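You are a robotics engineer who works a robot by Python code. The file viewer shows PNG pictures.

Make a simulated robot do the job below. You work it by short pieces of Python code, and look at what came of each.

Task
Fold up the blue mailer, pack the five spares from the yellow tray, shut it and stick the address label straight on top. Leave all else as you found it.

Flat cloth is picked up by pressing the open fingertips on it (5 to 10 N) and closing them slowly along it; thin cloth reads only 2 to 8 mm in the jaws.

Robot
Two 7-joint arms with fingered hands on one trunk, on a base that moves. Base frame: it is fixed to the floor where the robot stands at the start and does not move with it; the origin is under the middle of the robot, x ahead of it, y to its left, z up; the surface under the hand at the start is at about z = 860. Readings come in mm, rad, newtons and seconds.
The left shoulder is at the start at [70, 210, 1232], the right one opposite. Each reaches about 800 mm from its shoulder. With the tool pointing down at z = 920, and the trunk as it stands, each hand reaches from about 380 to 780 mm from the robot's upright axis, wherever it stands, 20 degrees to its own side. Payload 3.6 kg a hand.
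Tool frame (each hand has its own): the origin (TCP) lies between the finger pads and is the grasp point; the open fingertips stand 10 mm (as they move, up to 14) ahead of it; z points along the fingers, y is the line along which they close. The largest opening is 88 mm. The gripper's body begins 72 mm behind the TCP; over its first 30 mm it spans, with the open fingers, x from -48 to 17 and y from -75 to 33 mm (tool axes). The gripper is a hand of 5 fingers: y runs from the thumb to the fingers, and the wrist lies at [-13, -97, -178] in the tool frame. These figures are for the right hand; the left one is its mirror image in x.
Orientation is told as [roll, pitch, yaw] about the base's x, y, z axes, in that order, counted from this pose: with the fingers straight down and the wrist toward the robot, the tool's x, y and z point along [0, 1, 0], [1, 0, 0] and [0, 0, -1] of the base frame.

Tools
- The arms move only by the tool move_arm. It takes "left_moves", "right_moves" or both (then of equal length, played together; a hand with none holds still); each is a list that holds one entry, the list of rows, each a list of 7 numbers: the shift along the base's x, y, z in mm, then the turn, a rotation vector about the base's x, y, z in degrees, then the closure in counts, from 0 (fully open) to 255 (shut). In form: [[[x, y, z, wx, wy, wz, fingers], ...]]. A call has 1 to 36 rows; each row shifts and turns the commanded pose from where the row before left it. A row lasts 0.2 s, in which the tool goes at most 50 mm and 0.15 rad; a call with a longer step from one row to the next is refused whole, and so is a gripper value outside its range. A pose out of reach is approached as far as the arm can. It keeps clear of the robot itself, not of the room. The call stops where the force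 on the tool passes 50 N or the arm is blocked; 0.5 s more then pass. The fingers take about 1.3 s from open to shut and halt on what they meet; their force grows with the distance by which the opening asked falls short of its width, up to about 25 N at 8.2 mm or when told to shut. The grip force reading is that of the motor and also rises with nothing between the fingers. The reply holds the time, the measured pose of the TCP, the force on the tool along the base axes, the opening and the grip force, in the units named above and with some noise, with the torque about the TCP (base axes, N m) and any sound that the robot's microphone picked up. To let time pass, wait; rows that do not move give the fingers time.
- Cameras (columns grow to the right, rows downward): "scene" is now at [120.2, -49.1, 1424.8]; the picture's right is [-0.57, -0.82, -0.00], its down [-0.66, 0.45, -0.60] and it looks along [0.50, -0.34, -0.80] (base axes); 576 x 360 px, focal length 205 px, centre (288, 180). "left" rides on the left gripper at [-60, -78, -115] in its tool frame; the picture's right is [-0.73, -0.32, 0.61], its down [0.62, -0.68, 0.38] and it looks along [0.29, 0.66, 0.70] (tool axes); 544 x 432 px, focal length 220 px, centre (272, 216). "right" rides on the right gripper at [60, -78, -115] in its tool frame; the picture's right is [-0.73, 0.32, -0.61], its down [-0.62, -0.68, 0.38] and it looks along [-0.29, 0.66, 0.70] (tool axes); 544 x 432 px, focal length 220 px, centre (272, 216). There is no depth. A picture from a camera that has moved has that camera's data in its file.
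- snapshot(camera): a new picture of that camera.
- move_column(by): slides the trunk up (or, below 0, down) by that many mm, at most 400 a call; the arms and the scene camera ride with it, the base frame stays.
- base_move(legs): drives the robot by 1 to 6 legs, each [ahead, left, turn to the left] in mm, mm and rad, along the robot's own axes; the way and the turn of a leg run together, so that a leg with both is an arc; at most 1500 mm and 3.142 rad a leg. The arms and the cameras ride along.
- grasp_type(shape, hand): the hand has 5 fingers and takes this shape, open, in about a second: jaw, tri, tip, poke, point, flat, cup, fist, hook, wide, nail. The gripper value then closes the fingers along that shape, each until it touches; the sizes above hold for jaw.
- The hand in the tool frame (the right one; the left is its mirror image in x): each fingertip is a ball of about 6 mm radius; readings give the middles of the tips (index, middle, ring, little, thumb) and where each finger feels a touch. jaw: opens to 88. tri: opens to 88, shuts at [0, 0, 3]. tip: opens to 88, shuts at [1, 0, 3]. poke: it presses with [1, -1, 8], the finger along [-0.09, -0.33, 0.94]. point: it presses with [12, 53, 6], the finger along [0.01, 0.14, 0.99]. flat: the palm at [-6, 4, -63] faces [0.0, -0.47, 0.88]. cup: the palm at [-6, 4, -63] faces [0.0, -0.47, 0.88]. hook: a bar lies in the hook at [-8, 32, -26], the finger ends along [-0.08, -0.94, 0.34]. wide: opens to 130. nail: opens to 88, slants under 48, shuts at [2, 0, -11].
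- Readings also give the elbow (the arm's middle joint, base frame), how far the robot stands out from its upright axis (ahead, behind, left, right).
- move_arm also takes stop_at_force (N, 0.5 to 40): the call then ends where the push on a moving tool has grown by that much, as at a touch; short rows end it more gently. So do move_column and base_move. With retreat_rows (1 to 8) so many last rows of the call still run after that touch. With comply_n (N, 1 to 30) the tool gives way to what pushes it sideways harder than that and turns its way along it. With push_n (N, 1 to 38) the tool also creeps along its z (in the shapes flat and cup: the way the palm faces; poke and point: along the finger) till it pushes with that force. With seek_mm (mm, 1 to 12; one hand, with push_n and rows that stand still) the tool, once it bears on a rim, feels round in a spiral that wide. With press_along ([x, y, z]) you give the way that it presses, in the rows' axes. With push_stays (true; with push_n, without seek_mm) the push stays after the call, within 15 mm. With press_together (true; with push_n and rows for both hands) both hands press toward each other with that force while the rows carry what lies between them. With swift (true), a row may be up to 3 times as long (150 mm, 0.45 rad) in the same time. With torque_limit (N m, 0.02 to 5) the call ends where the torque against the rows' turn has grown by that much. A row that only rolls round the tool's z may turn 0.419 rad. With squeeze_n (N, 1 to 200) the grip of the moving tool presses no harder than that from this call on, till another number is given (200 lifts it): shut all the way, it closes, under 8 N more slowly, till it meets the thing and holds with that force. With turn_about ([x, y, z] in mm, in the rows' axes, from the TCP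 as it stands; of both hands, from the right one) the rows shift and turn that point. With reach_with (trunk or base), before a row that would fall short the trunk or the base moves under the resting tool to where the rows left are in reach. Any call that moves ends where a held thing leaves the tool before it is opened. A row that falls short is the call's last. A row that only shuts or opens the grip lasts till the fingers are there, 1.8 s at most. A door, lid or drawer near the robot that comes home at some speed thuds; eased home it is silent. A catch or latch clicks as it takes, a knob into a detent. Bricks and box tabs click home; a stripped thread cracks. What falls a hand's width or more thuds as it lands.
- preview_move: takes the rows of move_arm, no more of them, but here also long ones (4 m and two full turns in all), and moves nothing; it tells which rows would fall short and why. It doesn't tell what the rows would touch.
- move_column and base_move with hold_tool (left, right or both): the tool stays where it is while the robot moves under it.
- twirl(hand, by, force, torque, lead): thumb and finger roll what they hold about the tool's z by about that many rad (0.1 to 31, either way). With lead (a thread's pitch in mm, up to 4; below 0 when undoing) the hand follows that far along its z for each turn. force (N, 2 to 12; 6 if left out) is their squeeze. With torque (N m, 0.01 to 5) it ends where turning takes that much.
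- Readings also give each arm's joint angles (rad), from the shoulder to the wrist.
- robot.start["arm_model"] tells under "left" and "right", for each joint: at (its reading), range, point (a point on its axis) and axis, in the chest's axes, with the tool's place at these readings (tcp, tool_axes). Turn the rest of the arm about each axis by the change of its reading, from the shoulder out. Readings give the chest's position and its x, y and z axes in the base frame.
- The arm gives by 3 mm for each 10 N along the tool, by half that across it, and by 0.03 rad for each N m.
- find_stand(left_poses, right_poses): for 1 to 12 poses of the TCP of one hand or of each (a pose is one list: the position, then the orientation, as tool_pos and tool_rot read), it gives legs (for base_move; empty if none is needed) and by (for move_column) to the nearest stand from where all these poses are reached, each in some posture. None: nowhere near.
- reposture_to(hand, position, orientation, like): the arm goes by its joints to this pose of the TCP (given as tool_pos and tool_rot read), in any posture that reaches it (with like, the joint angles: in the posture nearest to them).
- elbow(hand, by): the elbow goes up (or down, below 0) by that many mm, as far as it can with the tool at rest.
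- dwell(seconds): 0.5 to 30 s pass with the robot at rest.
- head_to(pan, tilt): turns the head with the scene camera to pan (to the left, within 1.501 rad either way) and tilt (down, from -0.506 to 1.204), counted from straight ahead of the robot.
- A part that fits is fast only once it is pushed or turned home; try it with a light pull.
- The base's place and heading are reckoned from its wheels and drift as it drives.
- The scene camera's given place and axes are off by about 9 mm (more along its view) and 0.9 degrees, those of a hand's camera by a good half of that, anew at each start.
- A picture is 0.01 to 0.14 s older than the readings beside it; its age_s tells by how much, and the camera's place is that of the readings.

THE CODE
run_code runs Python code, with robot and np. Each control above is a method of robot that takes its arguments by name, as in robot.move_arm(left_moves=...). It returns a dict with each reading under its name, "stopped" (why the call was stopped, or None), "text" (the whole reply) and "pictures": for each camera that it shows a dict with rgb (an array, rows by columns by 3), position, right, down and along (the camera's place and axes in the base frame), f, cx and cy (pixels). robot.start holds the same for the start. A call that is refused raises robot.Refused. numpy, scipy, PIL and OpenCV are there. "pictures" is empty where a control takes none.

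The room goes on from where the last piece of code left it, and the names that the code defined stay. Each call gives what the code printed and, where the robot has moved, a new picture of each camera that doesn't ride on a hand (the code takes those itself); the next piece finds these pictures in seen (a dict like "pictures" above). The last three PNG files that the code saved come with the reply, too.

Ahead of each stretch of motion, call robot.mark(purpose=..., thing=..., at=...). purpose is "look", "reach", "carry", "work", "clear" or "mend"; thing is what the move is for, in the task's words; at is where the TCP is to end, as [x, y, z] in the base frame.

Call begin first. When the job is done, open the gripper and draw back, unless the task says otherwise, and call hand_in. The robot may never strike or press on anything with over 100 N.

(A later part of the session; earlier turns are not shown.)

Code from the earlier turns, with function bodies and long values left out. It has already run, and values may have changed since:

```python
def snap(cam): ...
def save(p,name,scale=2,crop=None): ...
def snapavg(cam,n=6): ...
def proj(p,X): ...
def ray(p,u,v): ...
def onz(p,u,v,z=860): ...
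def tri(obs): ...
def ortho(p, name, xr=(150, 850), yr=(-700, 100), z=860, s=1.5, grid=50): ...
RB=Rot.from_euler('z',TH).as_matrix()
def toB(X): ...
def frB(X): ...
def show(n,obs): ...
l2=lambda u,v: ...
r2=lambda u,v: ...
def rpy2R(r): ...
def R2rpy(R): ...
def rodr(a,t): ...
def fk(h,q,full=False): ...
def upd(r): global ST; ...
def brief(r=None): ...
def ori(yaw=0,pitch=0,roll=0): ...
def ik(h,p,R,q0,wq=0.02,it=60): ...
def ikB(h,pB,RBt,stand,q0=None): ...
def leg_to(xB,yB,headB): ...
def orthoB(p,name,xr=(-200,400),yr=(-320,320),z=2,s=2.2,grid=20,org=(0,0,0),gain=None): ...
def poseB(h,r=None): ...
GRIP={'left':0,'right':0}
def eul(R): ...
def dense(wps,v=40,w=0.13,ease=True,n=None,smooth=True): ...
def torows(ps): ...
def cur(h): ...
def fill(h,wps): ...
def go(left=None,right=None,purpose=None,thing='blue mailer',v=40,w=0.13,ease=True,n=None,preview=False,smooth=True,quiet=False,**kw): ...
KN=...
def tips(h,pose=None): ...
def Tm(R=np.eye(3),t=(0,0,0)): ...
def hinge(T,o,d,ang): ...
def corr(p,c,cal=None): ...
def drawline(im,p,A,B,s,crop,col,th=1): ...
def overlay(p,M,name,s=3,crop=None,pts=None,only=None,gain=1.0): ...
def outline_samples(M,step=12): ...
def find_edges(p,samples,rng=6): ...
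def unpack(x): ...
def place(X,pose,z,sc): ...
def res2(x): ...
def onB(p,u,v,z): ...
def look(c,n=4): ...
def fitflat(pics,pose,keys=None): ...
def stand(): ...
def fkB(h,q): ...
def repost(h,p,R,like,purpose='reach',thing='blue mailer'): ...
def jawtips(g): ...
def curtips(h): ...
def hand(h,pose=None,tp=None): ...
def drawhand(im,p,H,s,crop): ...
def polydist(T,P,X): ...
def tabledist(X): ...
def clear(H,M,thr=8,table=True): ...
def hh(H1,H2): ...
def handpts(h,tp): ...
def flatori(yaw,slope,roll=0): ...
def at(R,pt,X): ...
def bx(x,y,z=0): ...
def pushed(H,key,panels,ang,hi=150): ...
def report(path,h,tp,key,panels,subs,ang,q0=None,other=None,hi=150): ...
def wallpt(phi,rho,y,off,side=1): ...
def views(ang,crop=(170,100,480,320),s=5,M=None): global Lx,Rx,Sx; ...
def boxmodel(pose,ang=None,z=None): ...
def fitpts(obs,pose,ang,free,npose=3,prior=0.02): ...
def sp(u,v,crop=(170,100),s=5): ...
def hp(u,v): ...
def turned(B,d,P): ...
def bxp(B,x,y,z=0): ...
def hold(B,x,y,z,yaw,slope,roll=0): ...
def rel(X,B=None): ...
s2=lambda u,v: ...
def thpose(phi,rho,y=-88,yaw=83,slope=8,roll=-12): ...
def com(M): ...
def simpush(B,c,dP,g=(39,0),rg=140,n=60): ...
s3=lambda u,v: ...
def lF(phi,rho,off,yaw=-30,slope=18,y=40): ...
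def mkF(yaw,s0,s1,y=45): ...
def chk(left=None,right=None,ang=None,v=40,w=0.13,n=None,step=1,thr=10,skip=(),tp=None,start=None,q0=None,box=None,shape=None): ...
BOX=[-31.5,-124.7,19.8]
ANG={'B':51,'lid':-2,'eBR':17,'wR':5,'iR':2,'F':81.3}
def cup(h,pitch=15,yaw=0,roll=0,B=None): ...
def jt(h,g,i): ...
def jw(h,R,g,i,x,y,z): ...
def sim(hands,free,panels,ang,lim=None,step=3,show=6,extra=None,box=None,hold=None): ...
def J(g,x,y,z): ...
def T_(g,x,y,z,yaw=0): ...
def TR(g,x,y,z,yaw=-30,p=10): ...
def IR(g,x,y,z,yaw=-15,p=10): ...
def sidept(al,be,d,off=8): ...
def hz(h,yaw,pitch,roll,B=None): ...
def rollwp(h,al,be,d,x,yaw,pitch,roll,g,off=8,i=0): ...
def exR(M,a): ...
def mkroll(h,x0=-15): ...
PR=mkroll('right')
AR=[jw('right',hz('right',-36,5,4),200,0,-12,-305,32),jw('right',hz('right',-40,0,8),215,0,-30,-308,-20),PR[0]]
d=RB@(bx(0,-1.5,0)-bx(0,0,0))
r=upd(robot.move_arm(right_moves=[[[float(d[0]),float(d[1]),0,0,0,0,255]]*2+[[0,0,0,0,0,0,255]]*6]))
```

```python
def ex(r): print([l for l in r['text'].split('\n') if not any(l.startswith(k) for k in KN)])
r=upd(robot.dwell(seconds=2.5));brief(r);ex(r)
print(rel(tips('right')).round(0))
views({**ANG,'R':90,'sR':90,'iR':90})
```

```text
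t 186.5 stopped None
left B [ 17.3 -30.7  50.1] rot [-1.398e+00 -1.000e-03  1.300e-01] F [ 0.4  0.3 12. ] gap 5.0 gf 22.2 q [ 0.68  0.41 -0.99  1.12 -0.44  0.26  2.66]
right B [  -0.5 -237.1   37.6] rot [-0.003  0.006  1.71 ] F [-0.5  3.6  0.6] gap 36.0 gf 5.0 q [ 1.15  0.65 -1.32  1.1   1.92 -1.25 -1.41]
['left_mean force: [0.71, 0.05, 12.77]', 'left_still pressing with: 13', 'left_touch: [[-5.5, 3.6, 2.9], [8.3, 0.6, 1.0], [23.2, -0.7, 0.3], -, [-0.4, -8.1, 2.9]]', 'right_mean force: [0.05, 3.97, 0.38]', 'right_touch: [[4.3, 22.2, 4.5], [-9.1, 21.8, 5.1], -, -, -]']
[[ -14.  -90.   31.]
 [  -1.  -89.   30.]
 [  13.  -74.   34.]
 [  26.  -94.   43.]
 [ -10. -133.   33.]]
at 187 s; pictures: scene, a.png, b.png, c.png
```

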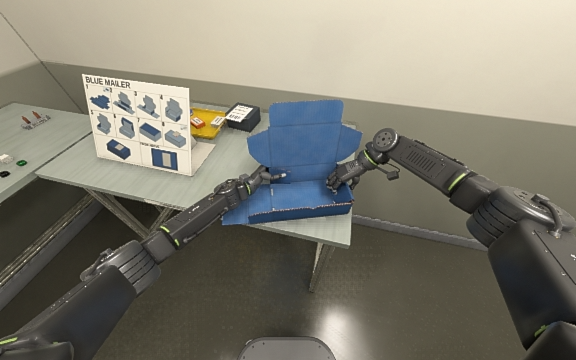

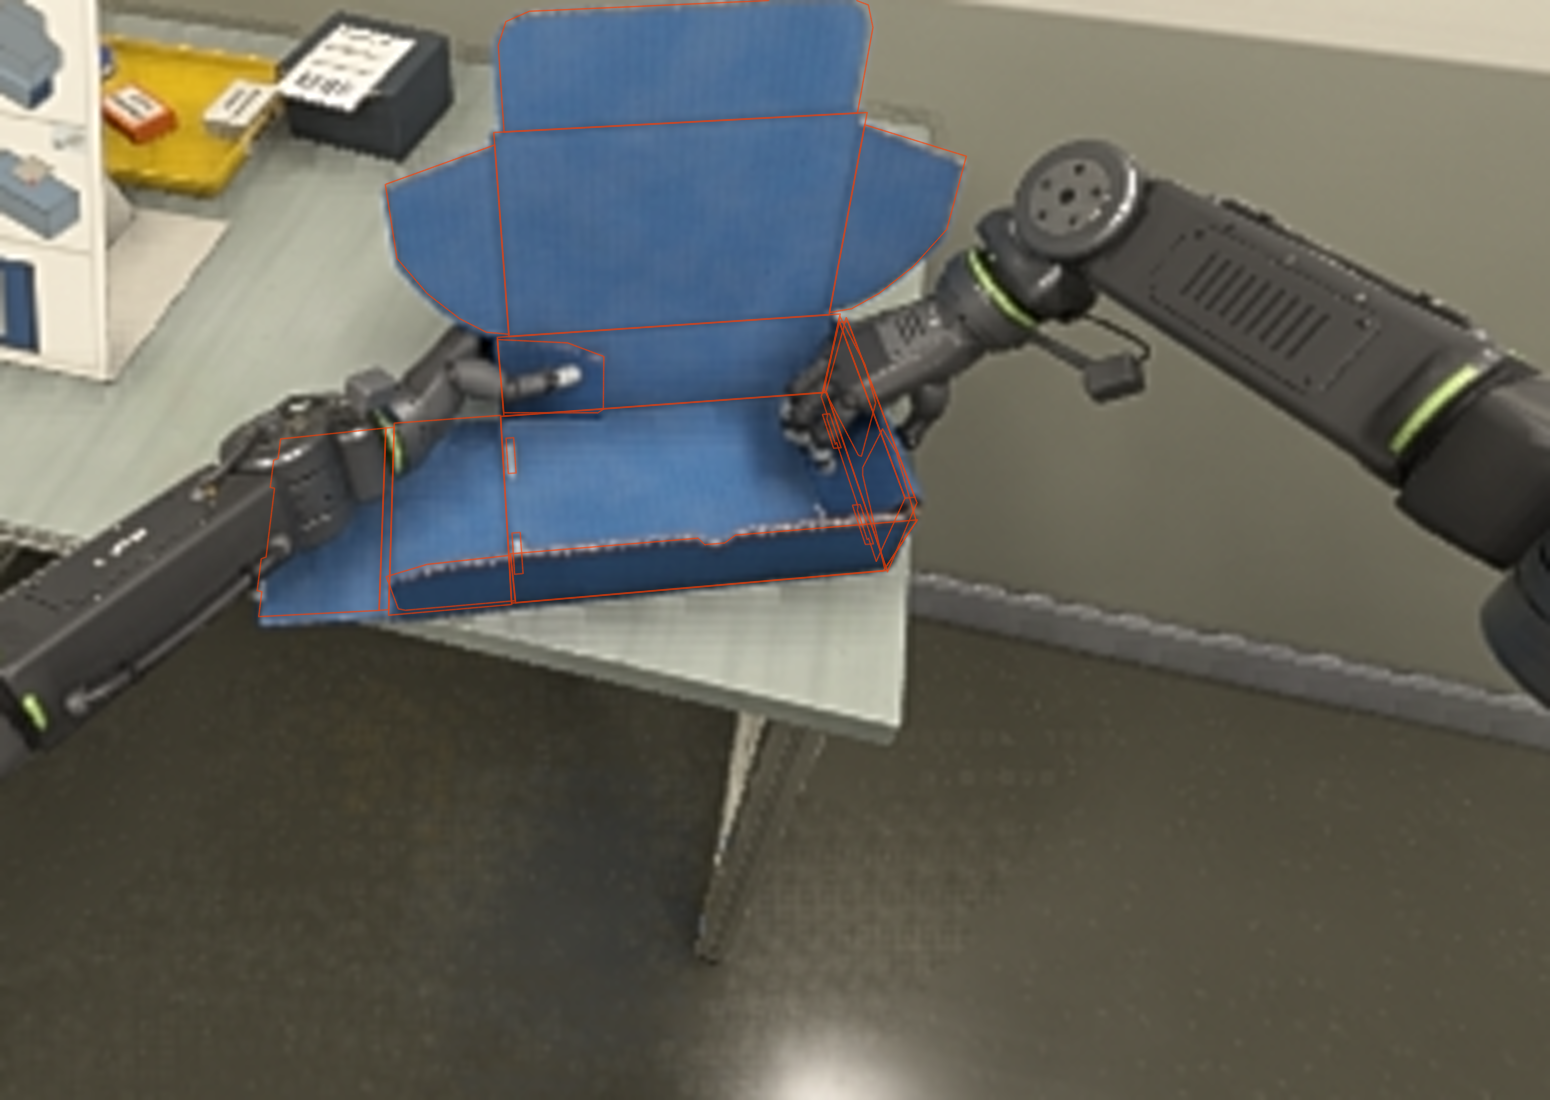

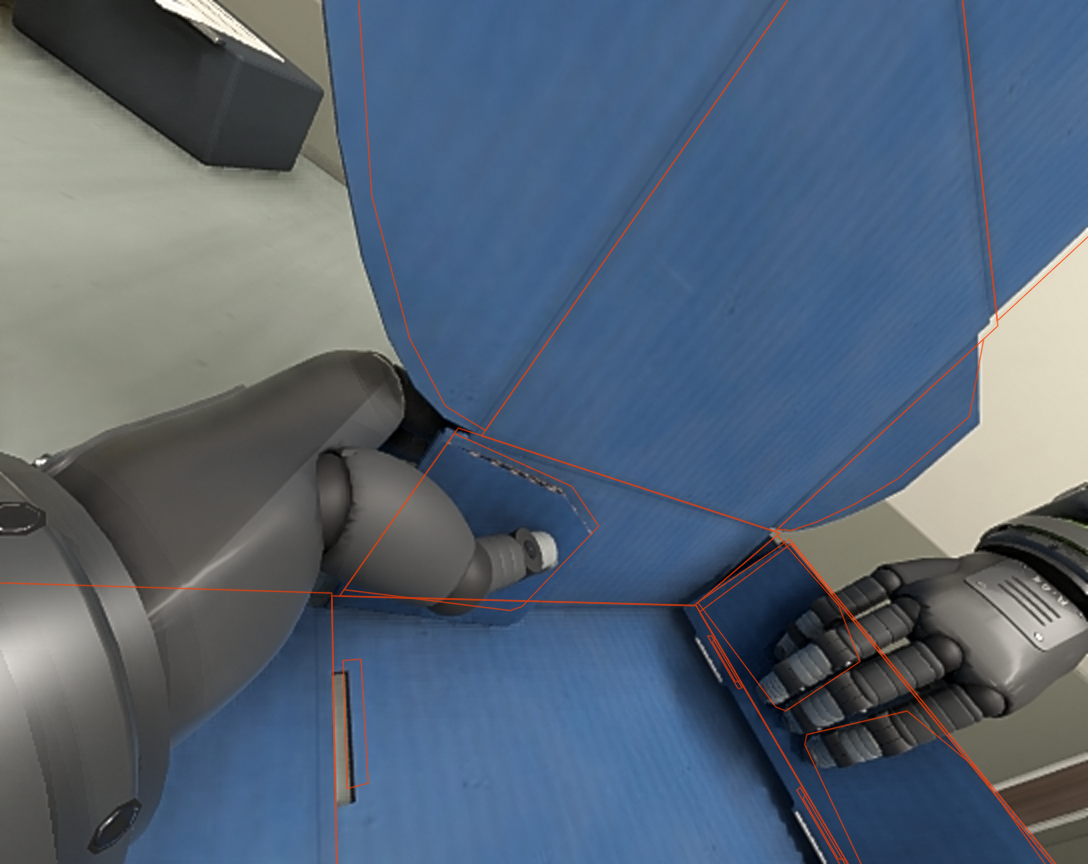

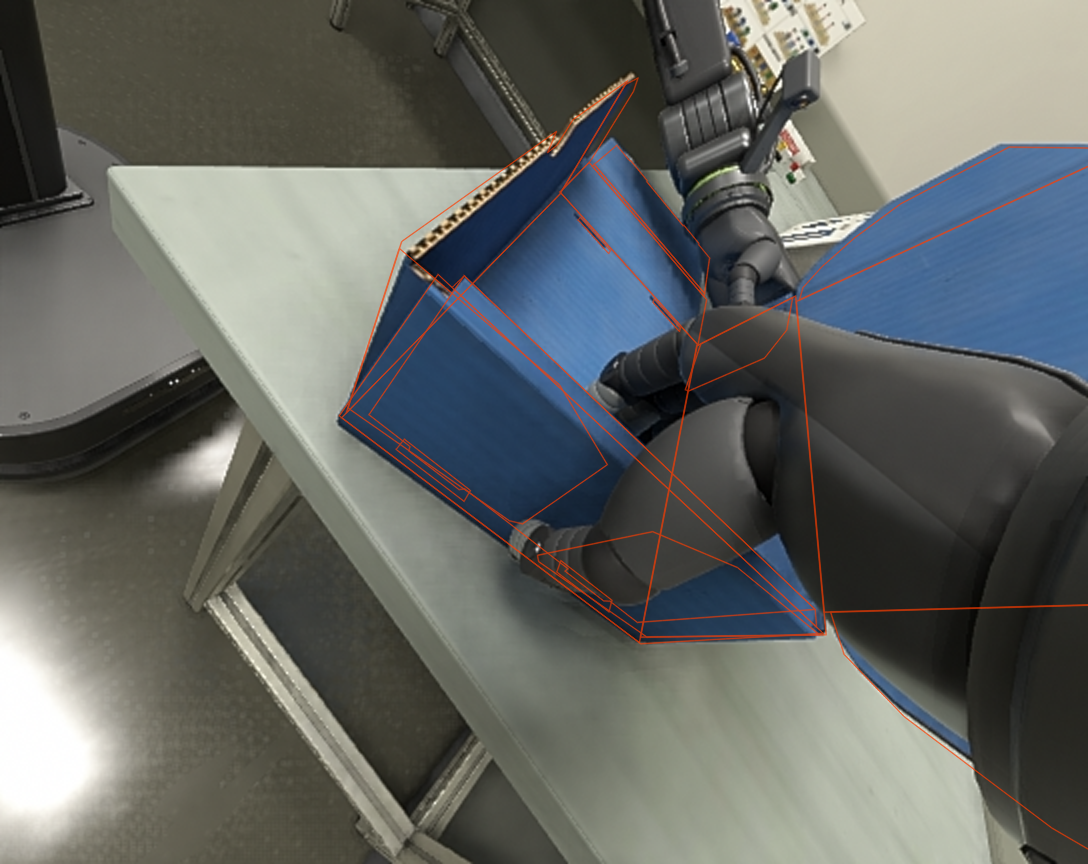

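```python
robot.mark(purpose='work',thing='blue mailer',at=[float(x) for x in frB(poseB('right')[0]+bx(0,5,0)-bx(0,0,0))])
d=RB@(bx(0,1.7,0)-bx(0,0,0))
r=upd(robot.move_arm(right_moves=[[[float(d[0]),float(d[1]),0,0,0,0,255]]*3+[[0,0,0,0,0,0,255]]*7]));brief(r);ex(r)
print(rel(tips('right')).round(0))
views({**ANG,'R':90,'sR':90,'iR':90})
```

```text
t 190.1 stopped None
left B [ 18.1 -31.3  49.9] rot [-1.396e+00 -1.000e-03  1.300e-01] F [ 0.3  2.4 10.3] gap 5.7 gf 22.0 q [ 0.68  0.41 -0.99  1.12 -0.44  0.27  2.66]
right B [  -1.5 -237.9   38.6] rot [-0.004  0.004  1.707] F [ 1.3 -5.8 -0.8] gap 20.7 gf 18.7 q [ 1.15  0.64 -1.32  1.11  1.91 -1.25 -1.4 ]
['left_mean force: [0.65, 1.49, 12.79]', 'left_still pressing with: 13', 'left_touch: [[-4.5, 2.9, 3.0], [6.0, 1.2, 2.1], [22.0, -0.6, 1.6], -, [-1.0, -8.2, 3.4]]', 'right_mean force: [-0.01, -1.6, 0.31]', 'right_touch: [[5.0, 11.5, 3.6], [-9.9, 12.4, 4.6], -, -, [1.6, -6.2, 1.3]]', "right joints allow a turn about the tool's z of: [3.491, -0.349]"]
[[ -17. -102.   31.]
 [  -1. -100.   32.]
 [  13.  -83.   34.]
 [  26. -102.   45.]
 [ -11. -128.   34.]]
at 190 s; pictures: scene, a.png, b.png, c.png
```

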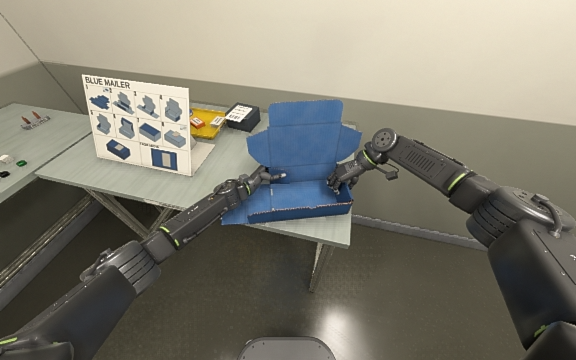

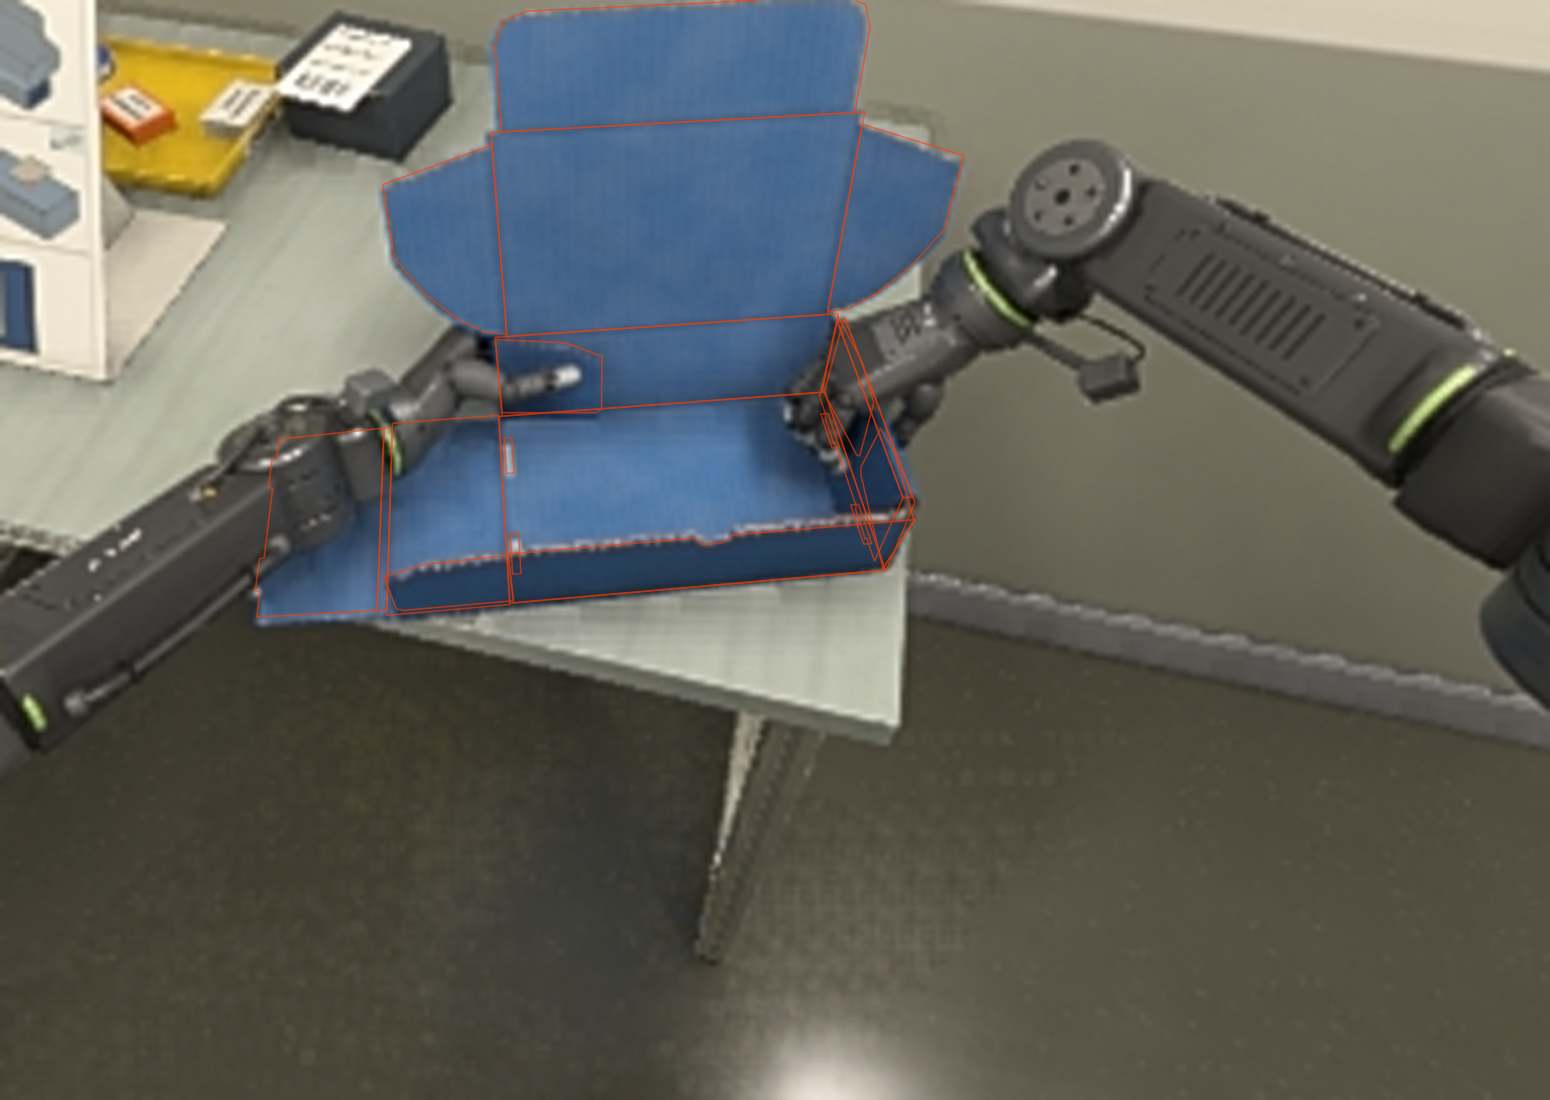

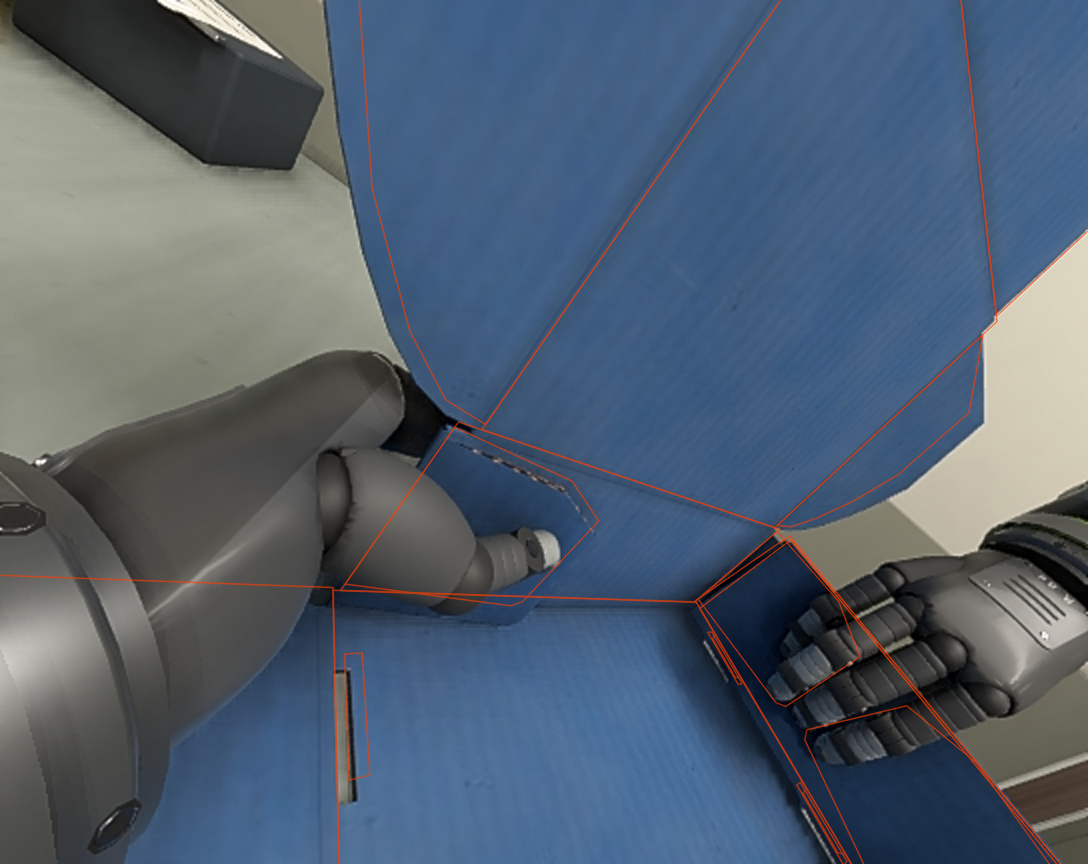

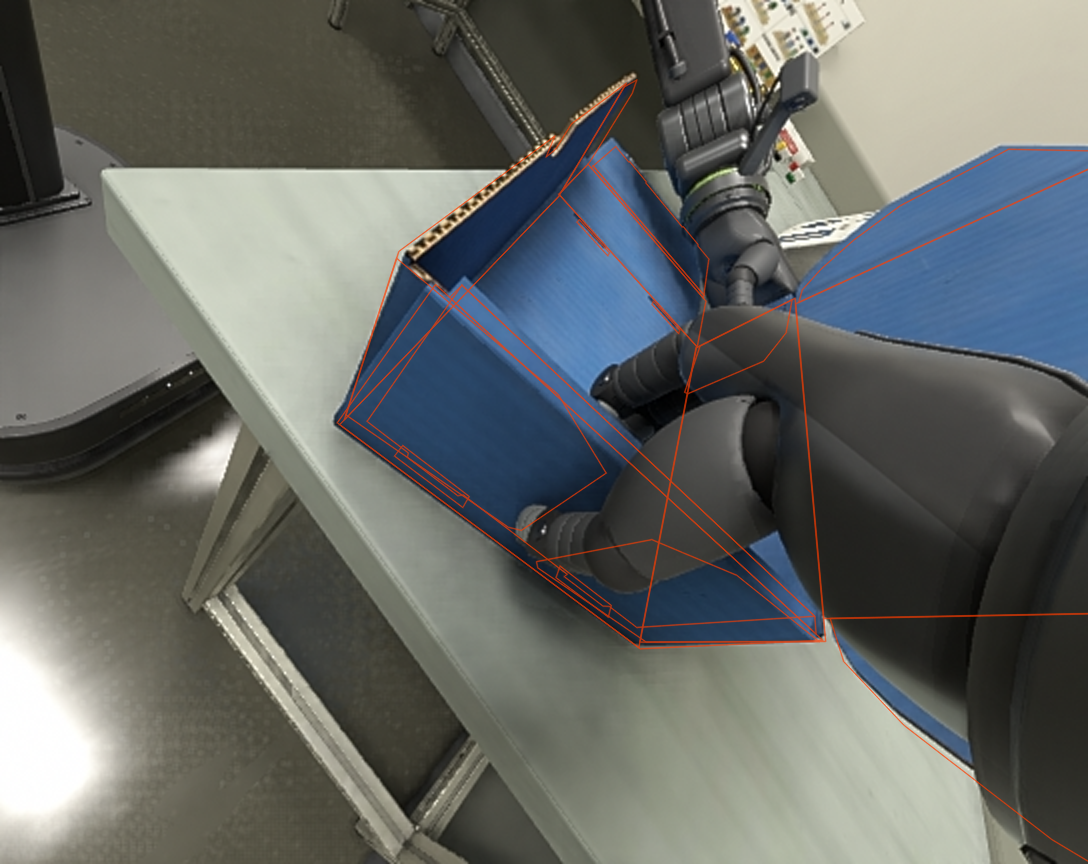

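```python
r=upd(robot.move_arm(right_moves=[[[0,0,0,0,0,0,255]]*8],squeeze_n=200));brief(r);ex(r)
print(rel(tips('right')).round(0))
Sx=look('scene');Lx=look('left');Rx=look('right')
M=boxmodel(BOX,{**ANG,'R':90,'sR':90,'iR':90})
overlay(Sx,None,'a.png',12,(300,160,380,230),gain=1.4);overlay(Lx,None,'b.png',5,(320,240,500,432),gain=1.5);overlay(Rx,None,'c.png',5,(150,90,400,340),gain=1.3)
```

```text
t 192.1 stopped None
left B [ 17.8 -30.8  48.2] rot [-1.394  0.003  0.13 ] F [-0.2  3.  12.4] gap 5.9 gf 22.4 q [ 0.68  0.41 -0.98  1.11 -0.44  0.27  2.66]
right B [  -3.3 -237.9   38.4] rot [-0.004  0.004  1.707] F [ 0.4 -7.8 -0.3] gap 16.5 gf 24.8 q [ 1.15  0.65 -1.32  1.11  1.91 -1.25 -1.4 ]
['left_mean force: [0.48, 3.18, 12.53]', 'left_still pressing with: 13', 'left_touch: [[-5.5, 2.8, 1.4], [4.1, 1.2, 1.8], [22.5, -1.7, -0.7], -, [-1.2, -8.4, 3.4]]', 'right_mean force: [-0.84, -7.41, 0.31]', 'right_touch: [[6.3, 10.5, 3.2], [-9.3, 11.0, 2.9], [-23.5, 10.0, -0.1], -, [1.4, -5.0, 0.5]]', "right joints allow a turn about the tool's z of: [3.491, -0.349]"]
[[ -18. -102.   31.]
 [  -3. -101.   33.]
 [  11. -101.   35.]
 [  24. -103.   45.]
 [ -13. -125.   34.]]
at 192 s; pictures: scene, a.png, b.png, c.png
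```

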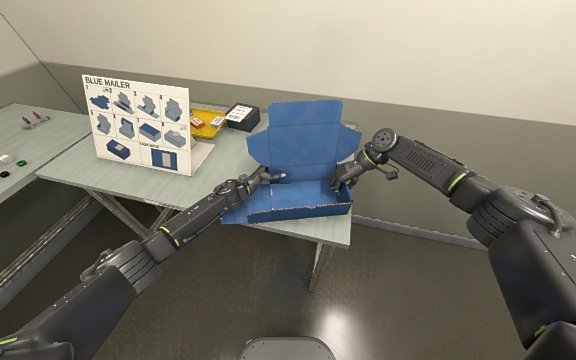

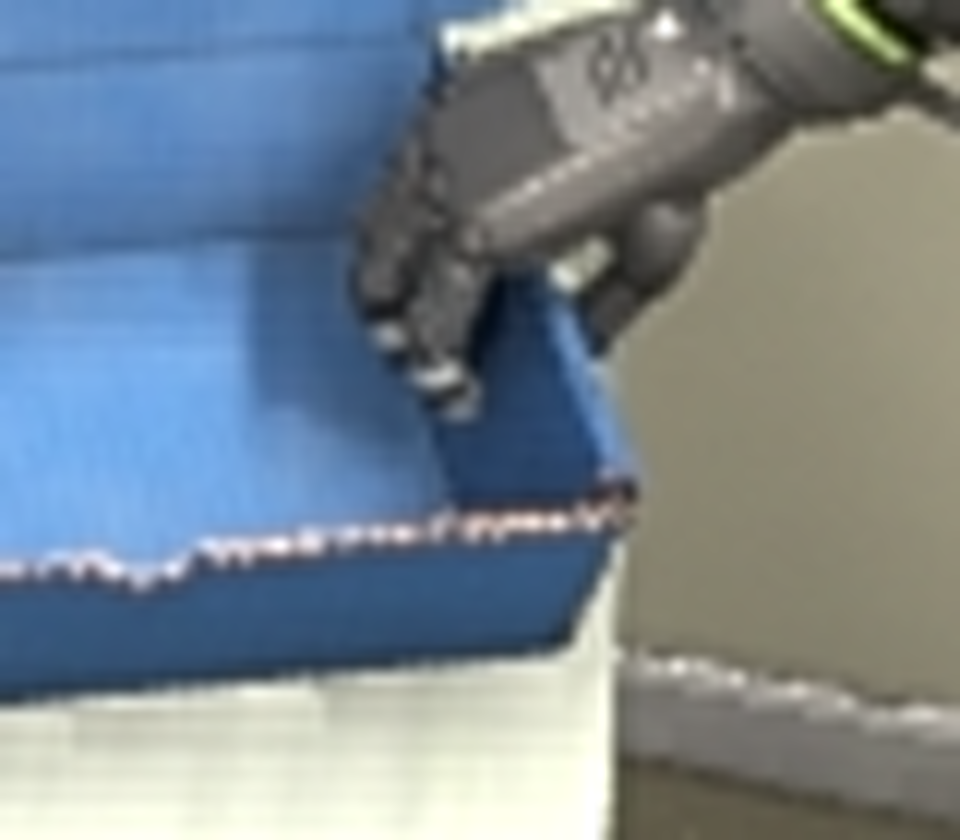

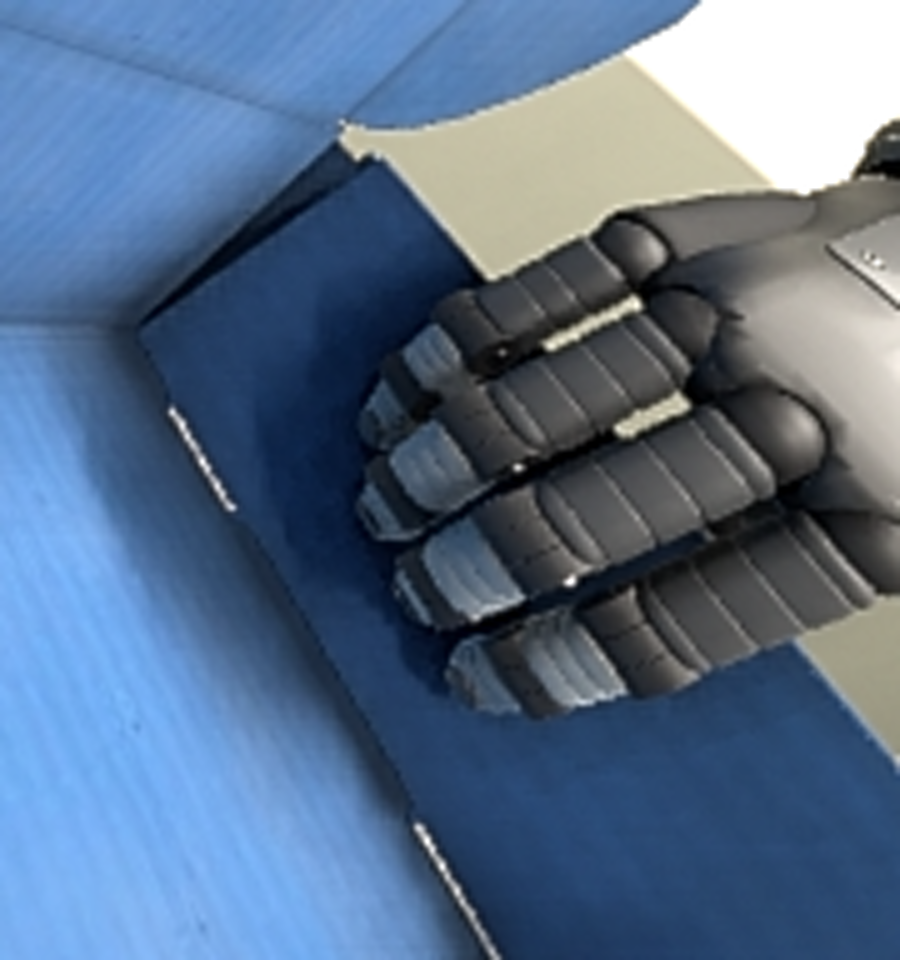

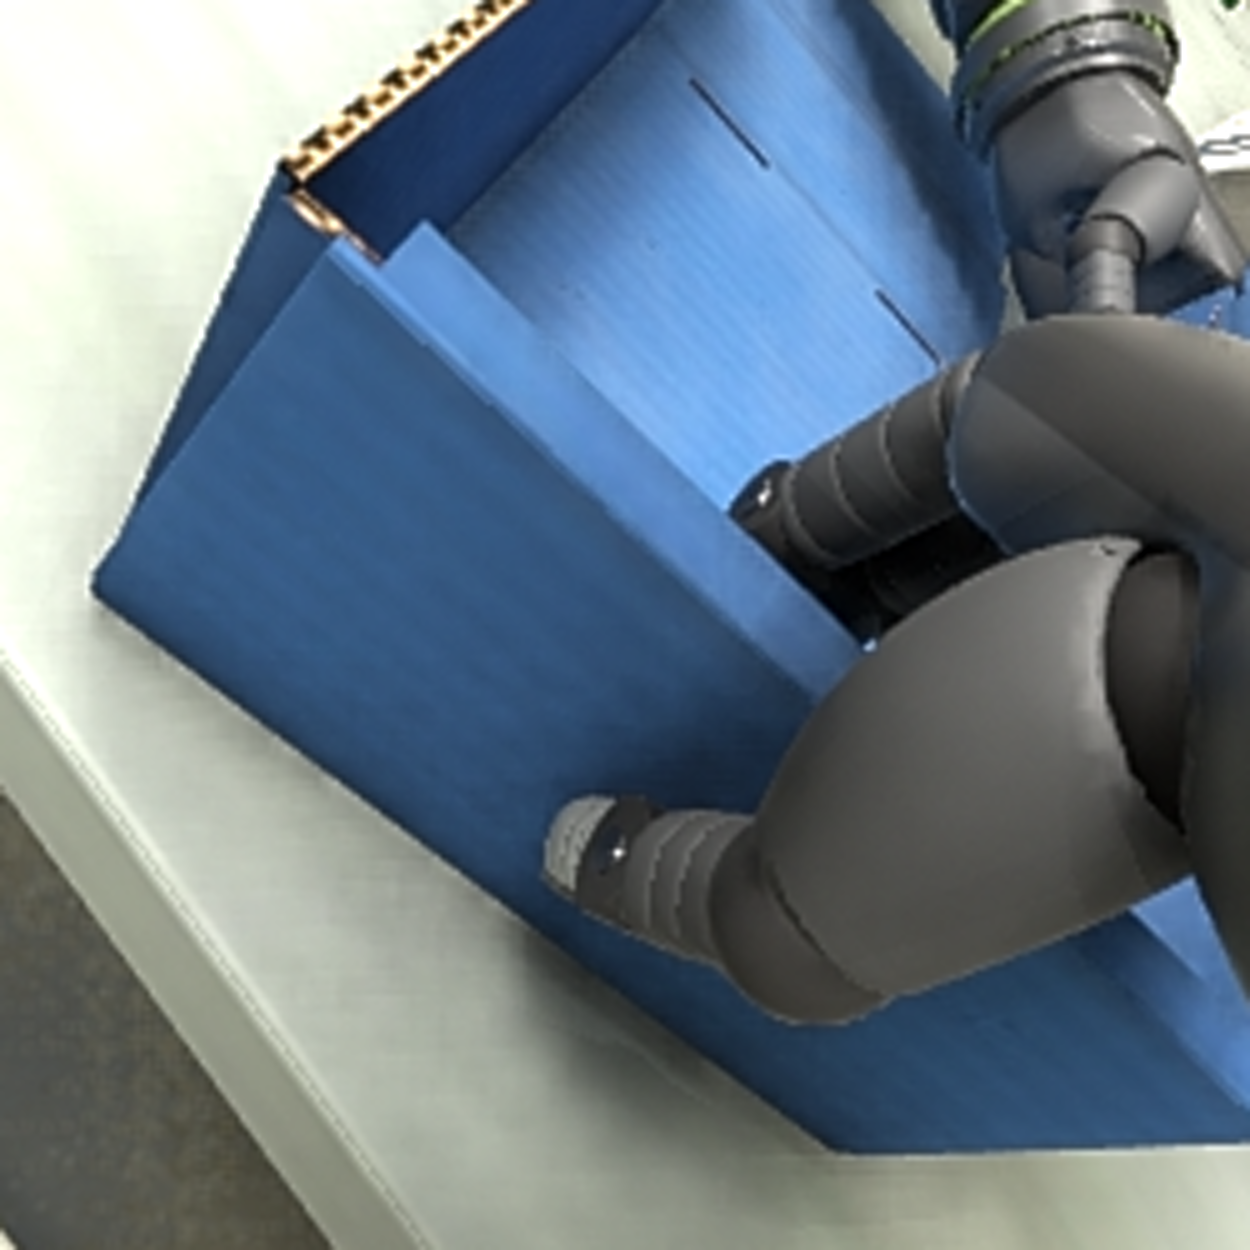

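```python
robot.mark(purpose='work',thing='blue mailer',at=[float(x) for x in frB(poseB('right')[0]+bx(0,-9,0)-bx(0,0,0))])
d=RB@(bx(0,-1.5,0)-bx(0,0,0))
r=upd(robot.move_arm(right_moves=[[[float(d[0]),float(d[1]),0,0,0,0,255]]*6+[[0,0,0,0,0,0,255]]*4]));brief(r);ex(r)
print(rel(tips('right')).round(0))
def zoom3():
    global Sx,Lx,Rx
    Sx=look('scene');Lx=look('left');Rx=look('right')
    overlay(Sx,None,'a.png',6,(200,130,400,250),gain=1.3);overlay(Lx,None,'b.png',5,(320,240,500,432),gain=1.5);overlay(Rx,None,'c.png',4,(150,90,400,340),gain=1.3)
zoom3()
```

```text
t 194.2 stopped None
left B [ 18.  -31.   47.9] rot [-1.396  0.     0.131] F [ 0.3  0.2 13.5] gap 4.7 gf 22.4 q [ 0.68  0.4  -0.98  1.11 -0.44  0.27  2.65]
right B [-1.000e-01 -2.421e+02  3.870e+01] rot [-0.002  0.003  1.716] F [-1.7  3.   0.2] gap 15.1 gf 25.1 q [ 1.15  0.65 -1.31  1.09  1.92 -1.26 -1.43]
['left_mean force: [1.26, 0.13, 12.18]', 'left_still pressing with: 13', 'left_touch: [[-4.5, 3.2, 2.9], [9.3, 0.8, 2.2], [21.8, -1.1, 0.7], -, [-2.4, -8.4, 2.5]]', 'right_mean force: [-0.6, 3.88, 0.01]', 'right_touch: [[1.7, 10.7, 3.3], [-10.5, 12.4, 2.8], [-23.2, 11.1, 0.1], [-36.2, 10.1, -9.9], [0.6, -2.3, 0.0]]', "right joints allow a turn about the tool's z of: [3.491, -0.349]"]
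[[ -12. -106.   32.]
 [  -0. -106.   32.]
 [  13. -106.   36.]
 [  26. -107.   46.]
 [ -10. -127.   35.]]
at 194 s; pictures: scene, a.png, b.png, c.png
```

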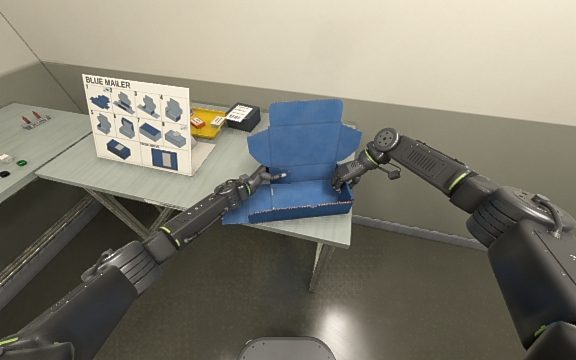

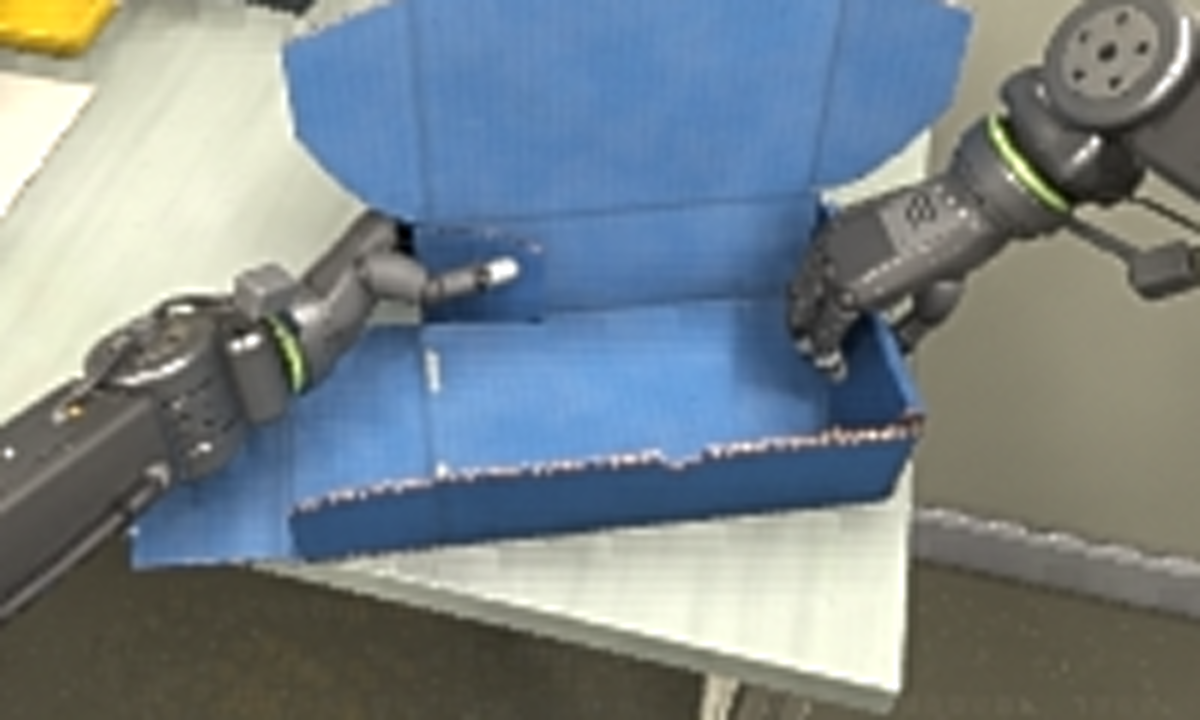

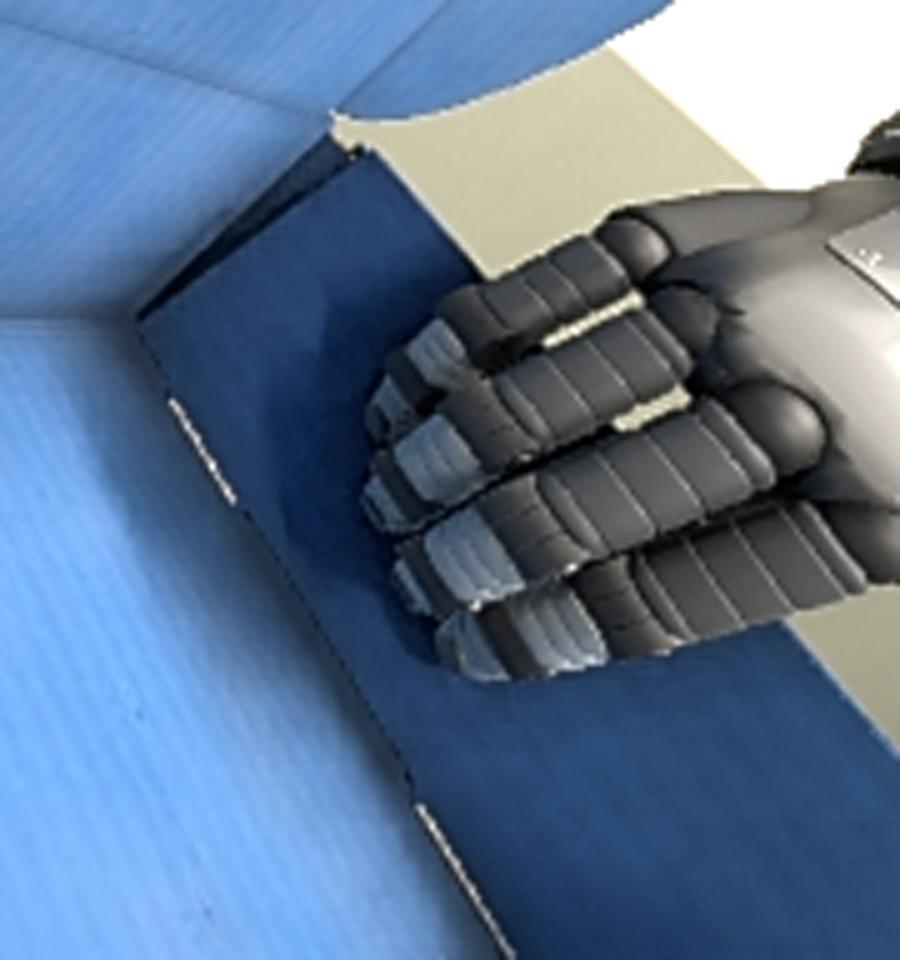

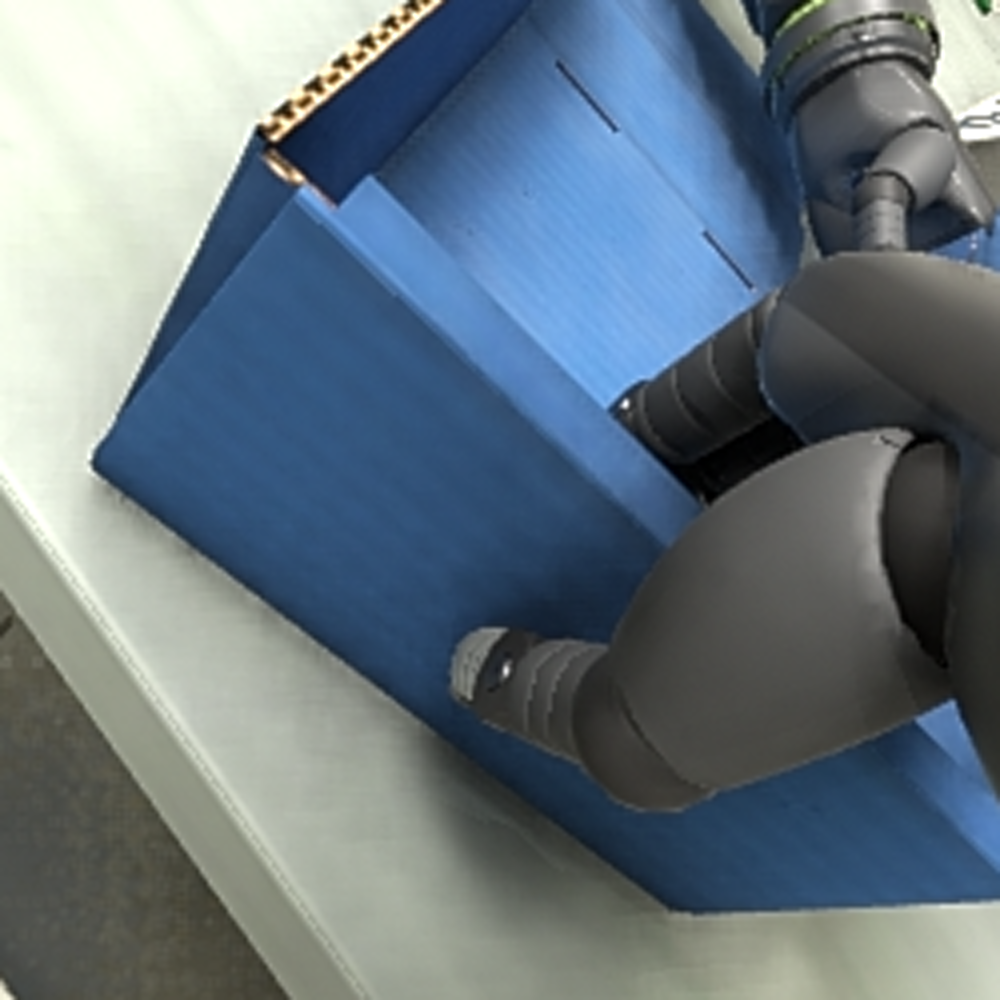

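```python
robot.mark(purpose='work',thing='blue mailer',at=[float(x) for x in frB(poseB('right')[0]+[0,0,-18])])
r=upd(robot.move_arm(right_moves=[[[0,0,0,0,0,0,255]]*3],squeeze_n=8));brief(r)
d=RB@(bx(-1.4,0,0)-bx(0,0,0))
r=upd(robot.move_arm(left_moves=[[[float(d[0]),float(d[1]),0,0,0,0,255]]*3],push_n=9,press_along=[0,0,-1],push_stays=True));brief(r)
r=upd(robot.move_arm(right_moves=[[[0,0,0,0,0,0,255]]*10],push_n=20,press_along=[0,0,-1],push_stays=True));brief(r);ex(r)
print(rel(tips('right')).round(0))
zoom3()
```

```text
t 195.4 stopped None
left B [ 17.9 -31.1  47.9] rot [-1.399e+00  1.000e-03  1.320e-01] F [ 0.2 -0.4 13.6] gap 4.7 gf 22.0 q [ 0.68  0.4  -0.98  1.11 -0.44  0.27  2.65]
right B [   0.9 -240.5   38.7] rot [-0.004  0.002  1.714] F [-0.3  5.9  0.5] gap 16.2 gf 8.5 q [ 1.15  0.65 -1.31  1.09  1.92 -1.26 -1.42]
t 196.3 stopped None
left B [ 16.4 -33.5  49.5] rot [-1.396 -0.002  0.131] F [ 3.8 -0.3 11.3] gap 4.7 gf 21.3 q [ 0.67  0.41 -0.98  1.14 -0.44  0.25  2.65]
right B [   1.1 -241.9   38.1] rot [-0.004  0.003  1.714] F [-0.7  3.6  0.3] gap 15.8 gf 8.3 q [ 1.15  0.65 -1.31  1.09  1.92 -1.26 -1.42]
t 198.7 stopped None
left B [ 15.1 -33.1  49. ] rot [-1.396e+00 -1.000e-03  1.330e-01] F [ 4.1 -0.9  7.3] gap 5.4 gf 22.3 q [ 0.67  0.42 -0.99  1.14 -0.44  0.25  2.66]
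right B [   2.7 -241.8   13.9] rot [-8.000e-03  1.000e-03  1.708e+00] F [-0.4  1.7  7. ] gap 15.8 gf 7.9 q [ 1.11  0.62 -1.3   1.03  1.91 -1.24 -1.47]
['left_mean force: [3.67, -2.44, 8.57]', 'left_still pressing with: 9', 'left_touch: [[-4.4, 2.0, 2.6], [8.3, 1.3, 1.9], [23.1, 0.1, 0.9], -, [0.6, -7.8, 2.3]]', 'right_mean force: [-0.23, 2.01, 6.62]', 'right_still pressing with: 20', 'right_touch: [[5.1, 10.1, 3.0], [-10.0, 10.1, 2.7], [-22.5, 9.7, -1.0], [-36.3, 10.0, -10.0], [1.2, -4.2, 1.7]]', "right joints allow a turn about the tool's z of: [3.491, -0.349]"]
[[ -12. -108.    7.]
 [   3. -107.    7.]
 [  15. -107.   11.]
 [  29. -107.   21.]
 [  -8. -129.    9.]]
at 199 s; pictures: scene, a.png, b.png, c.png
```

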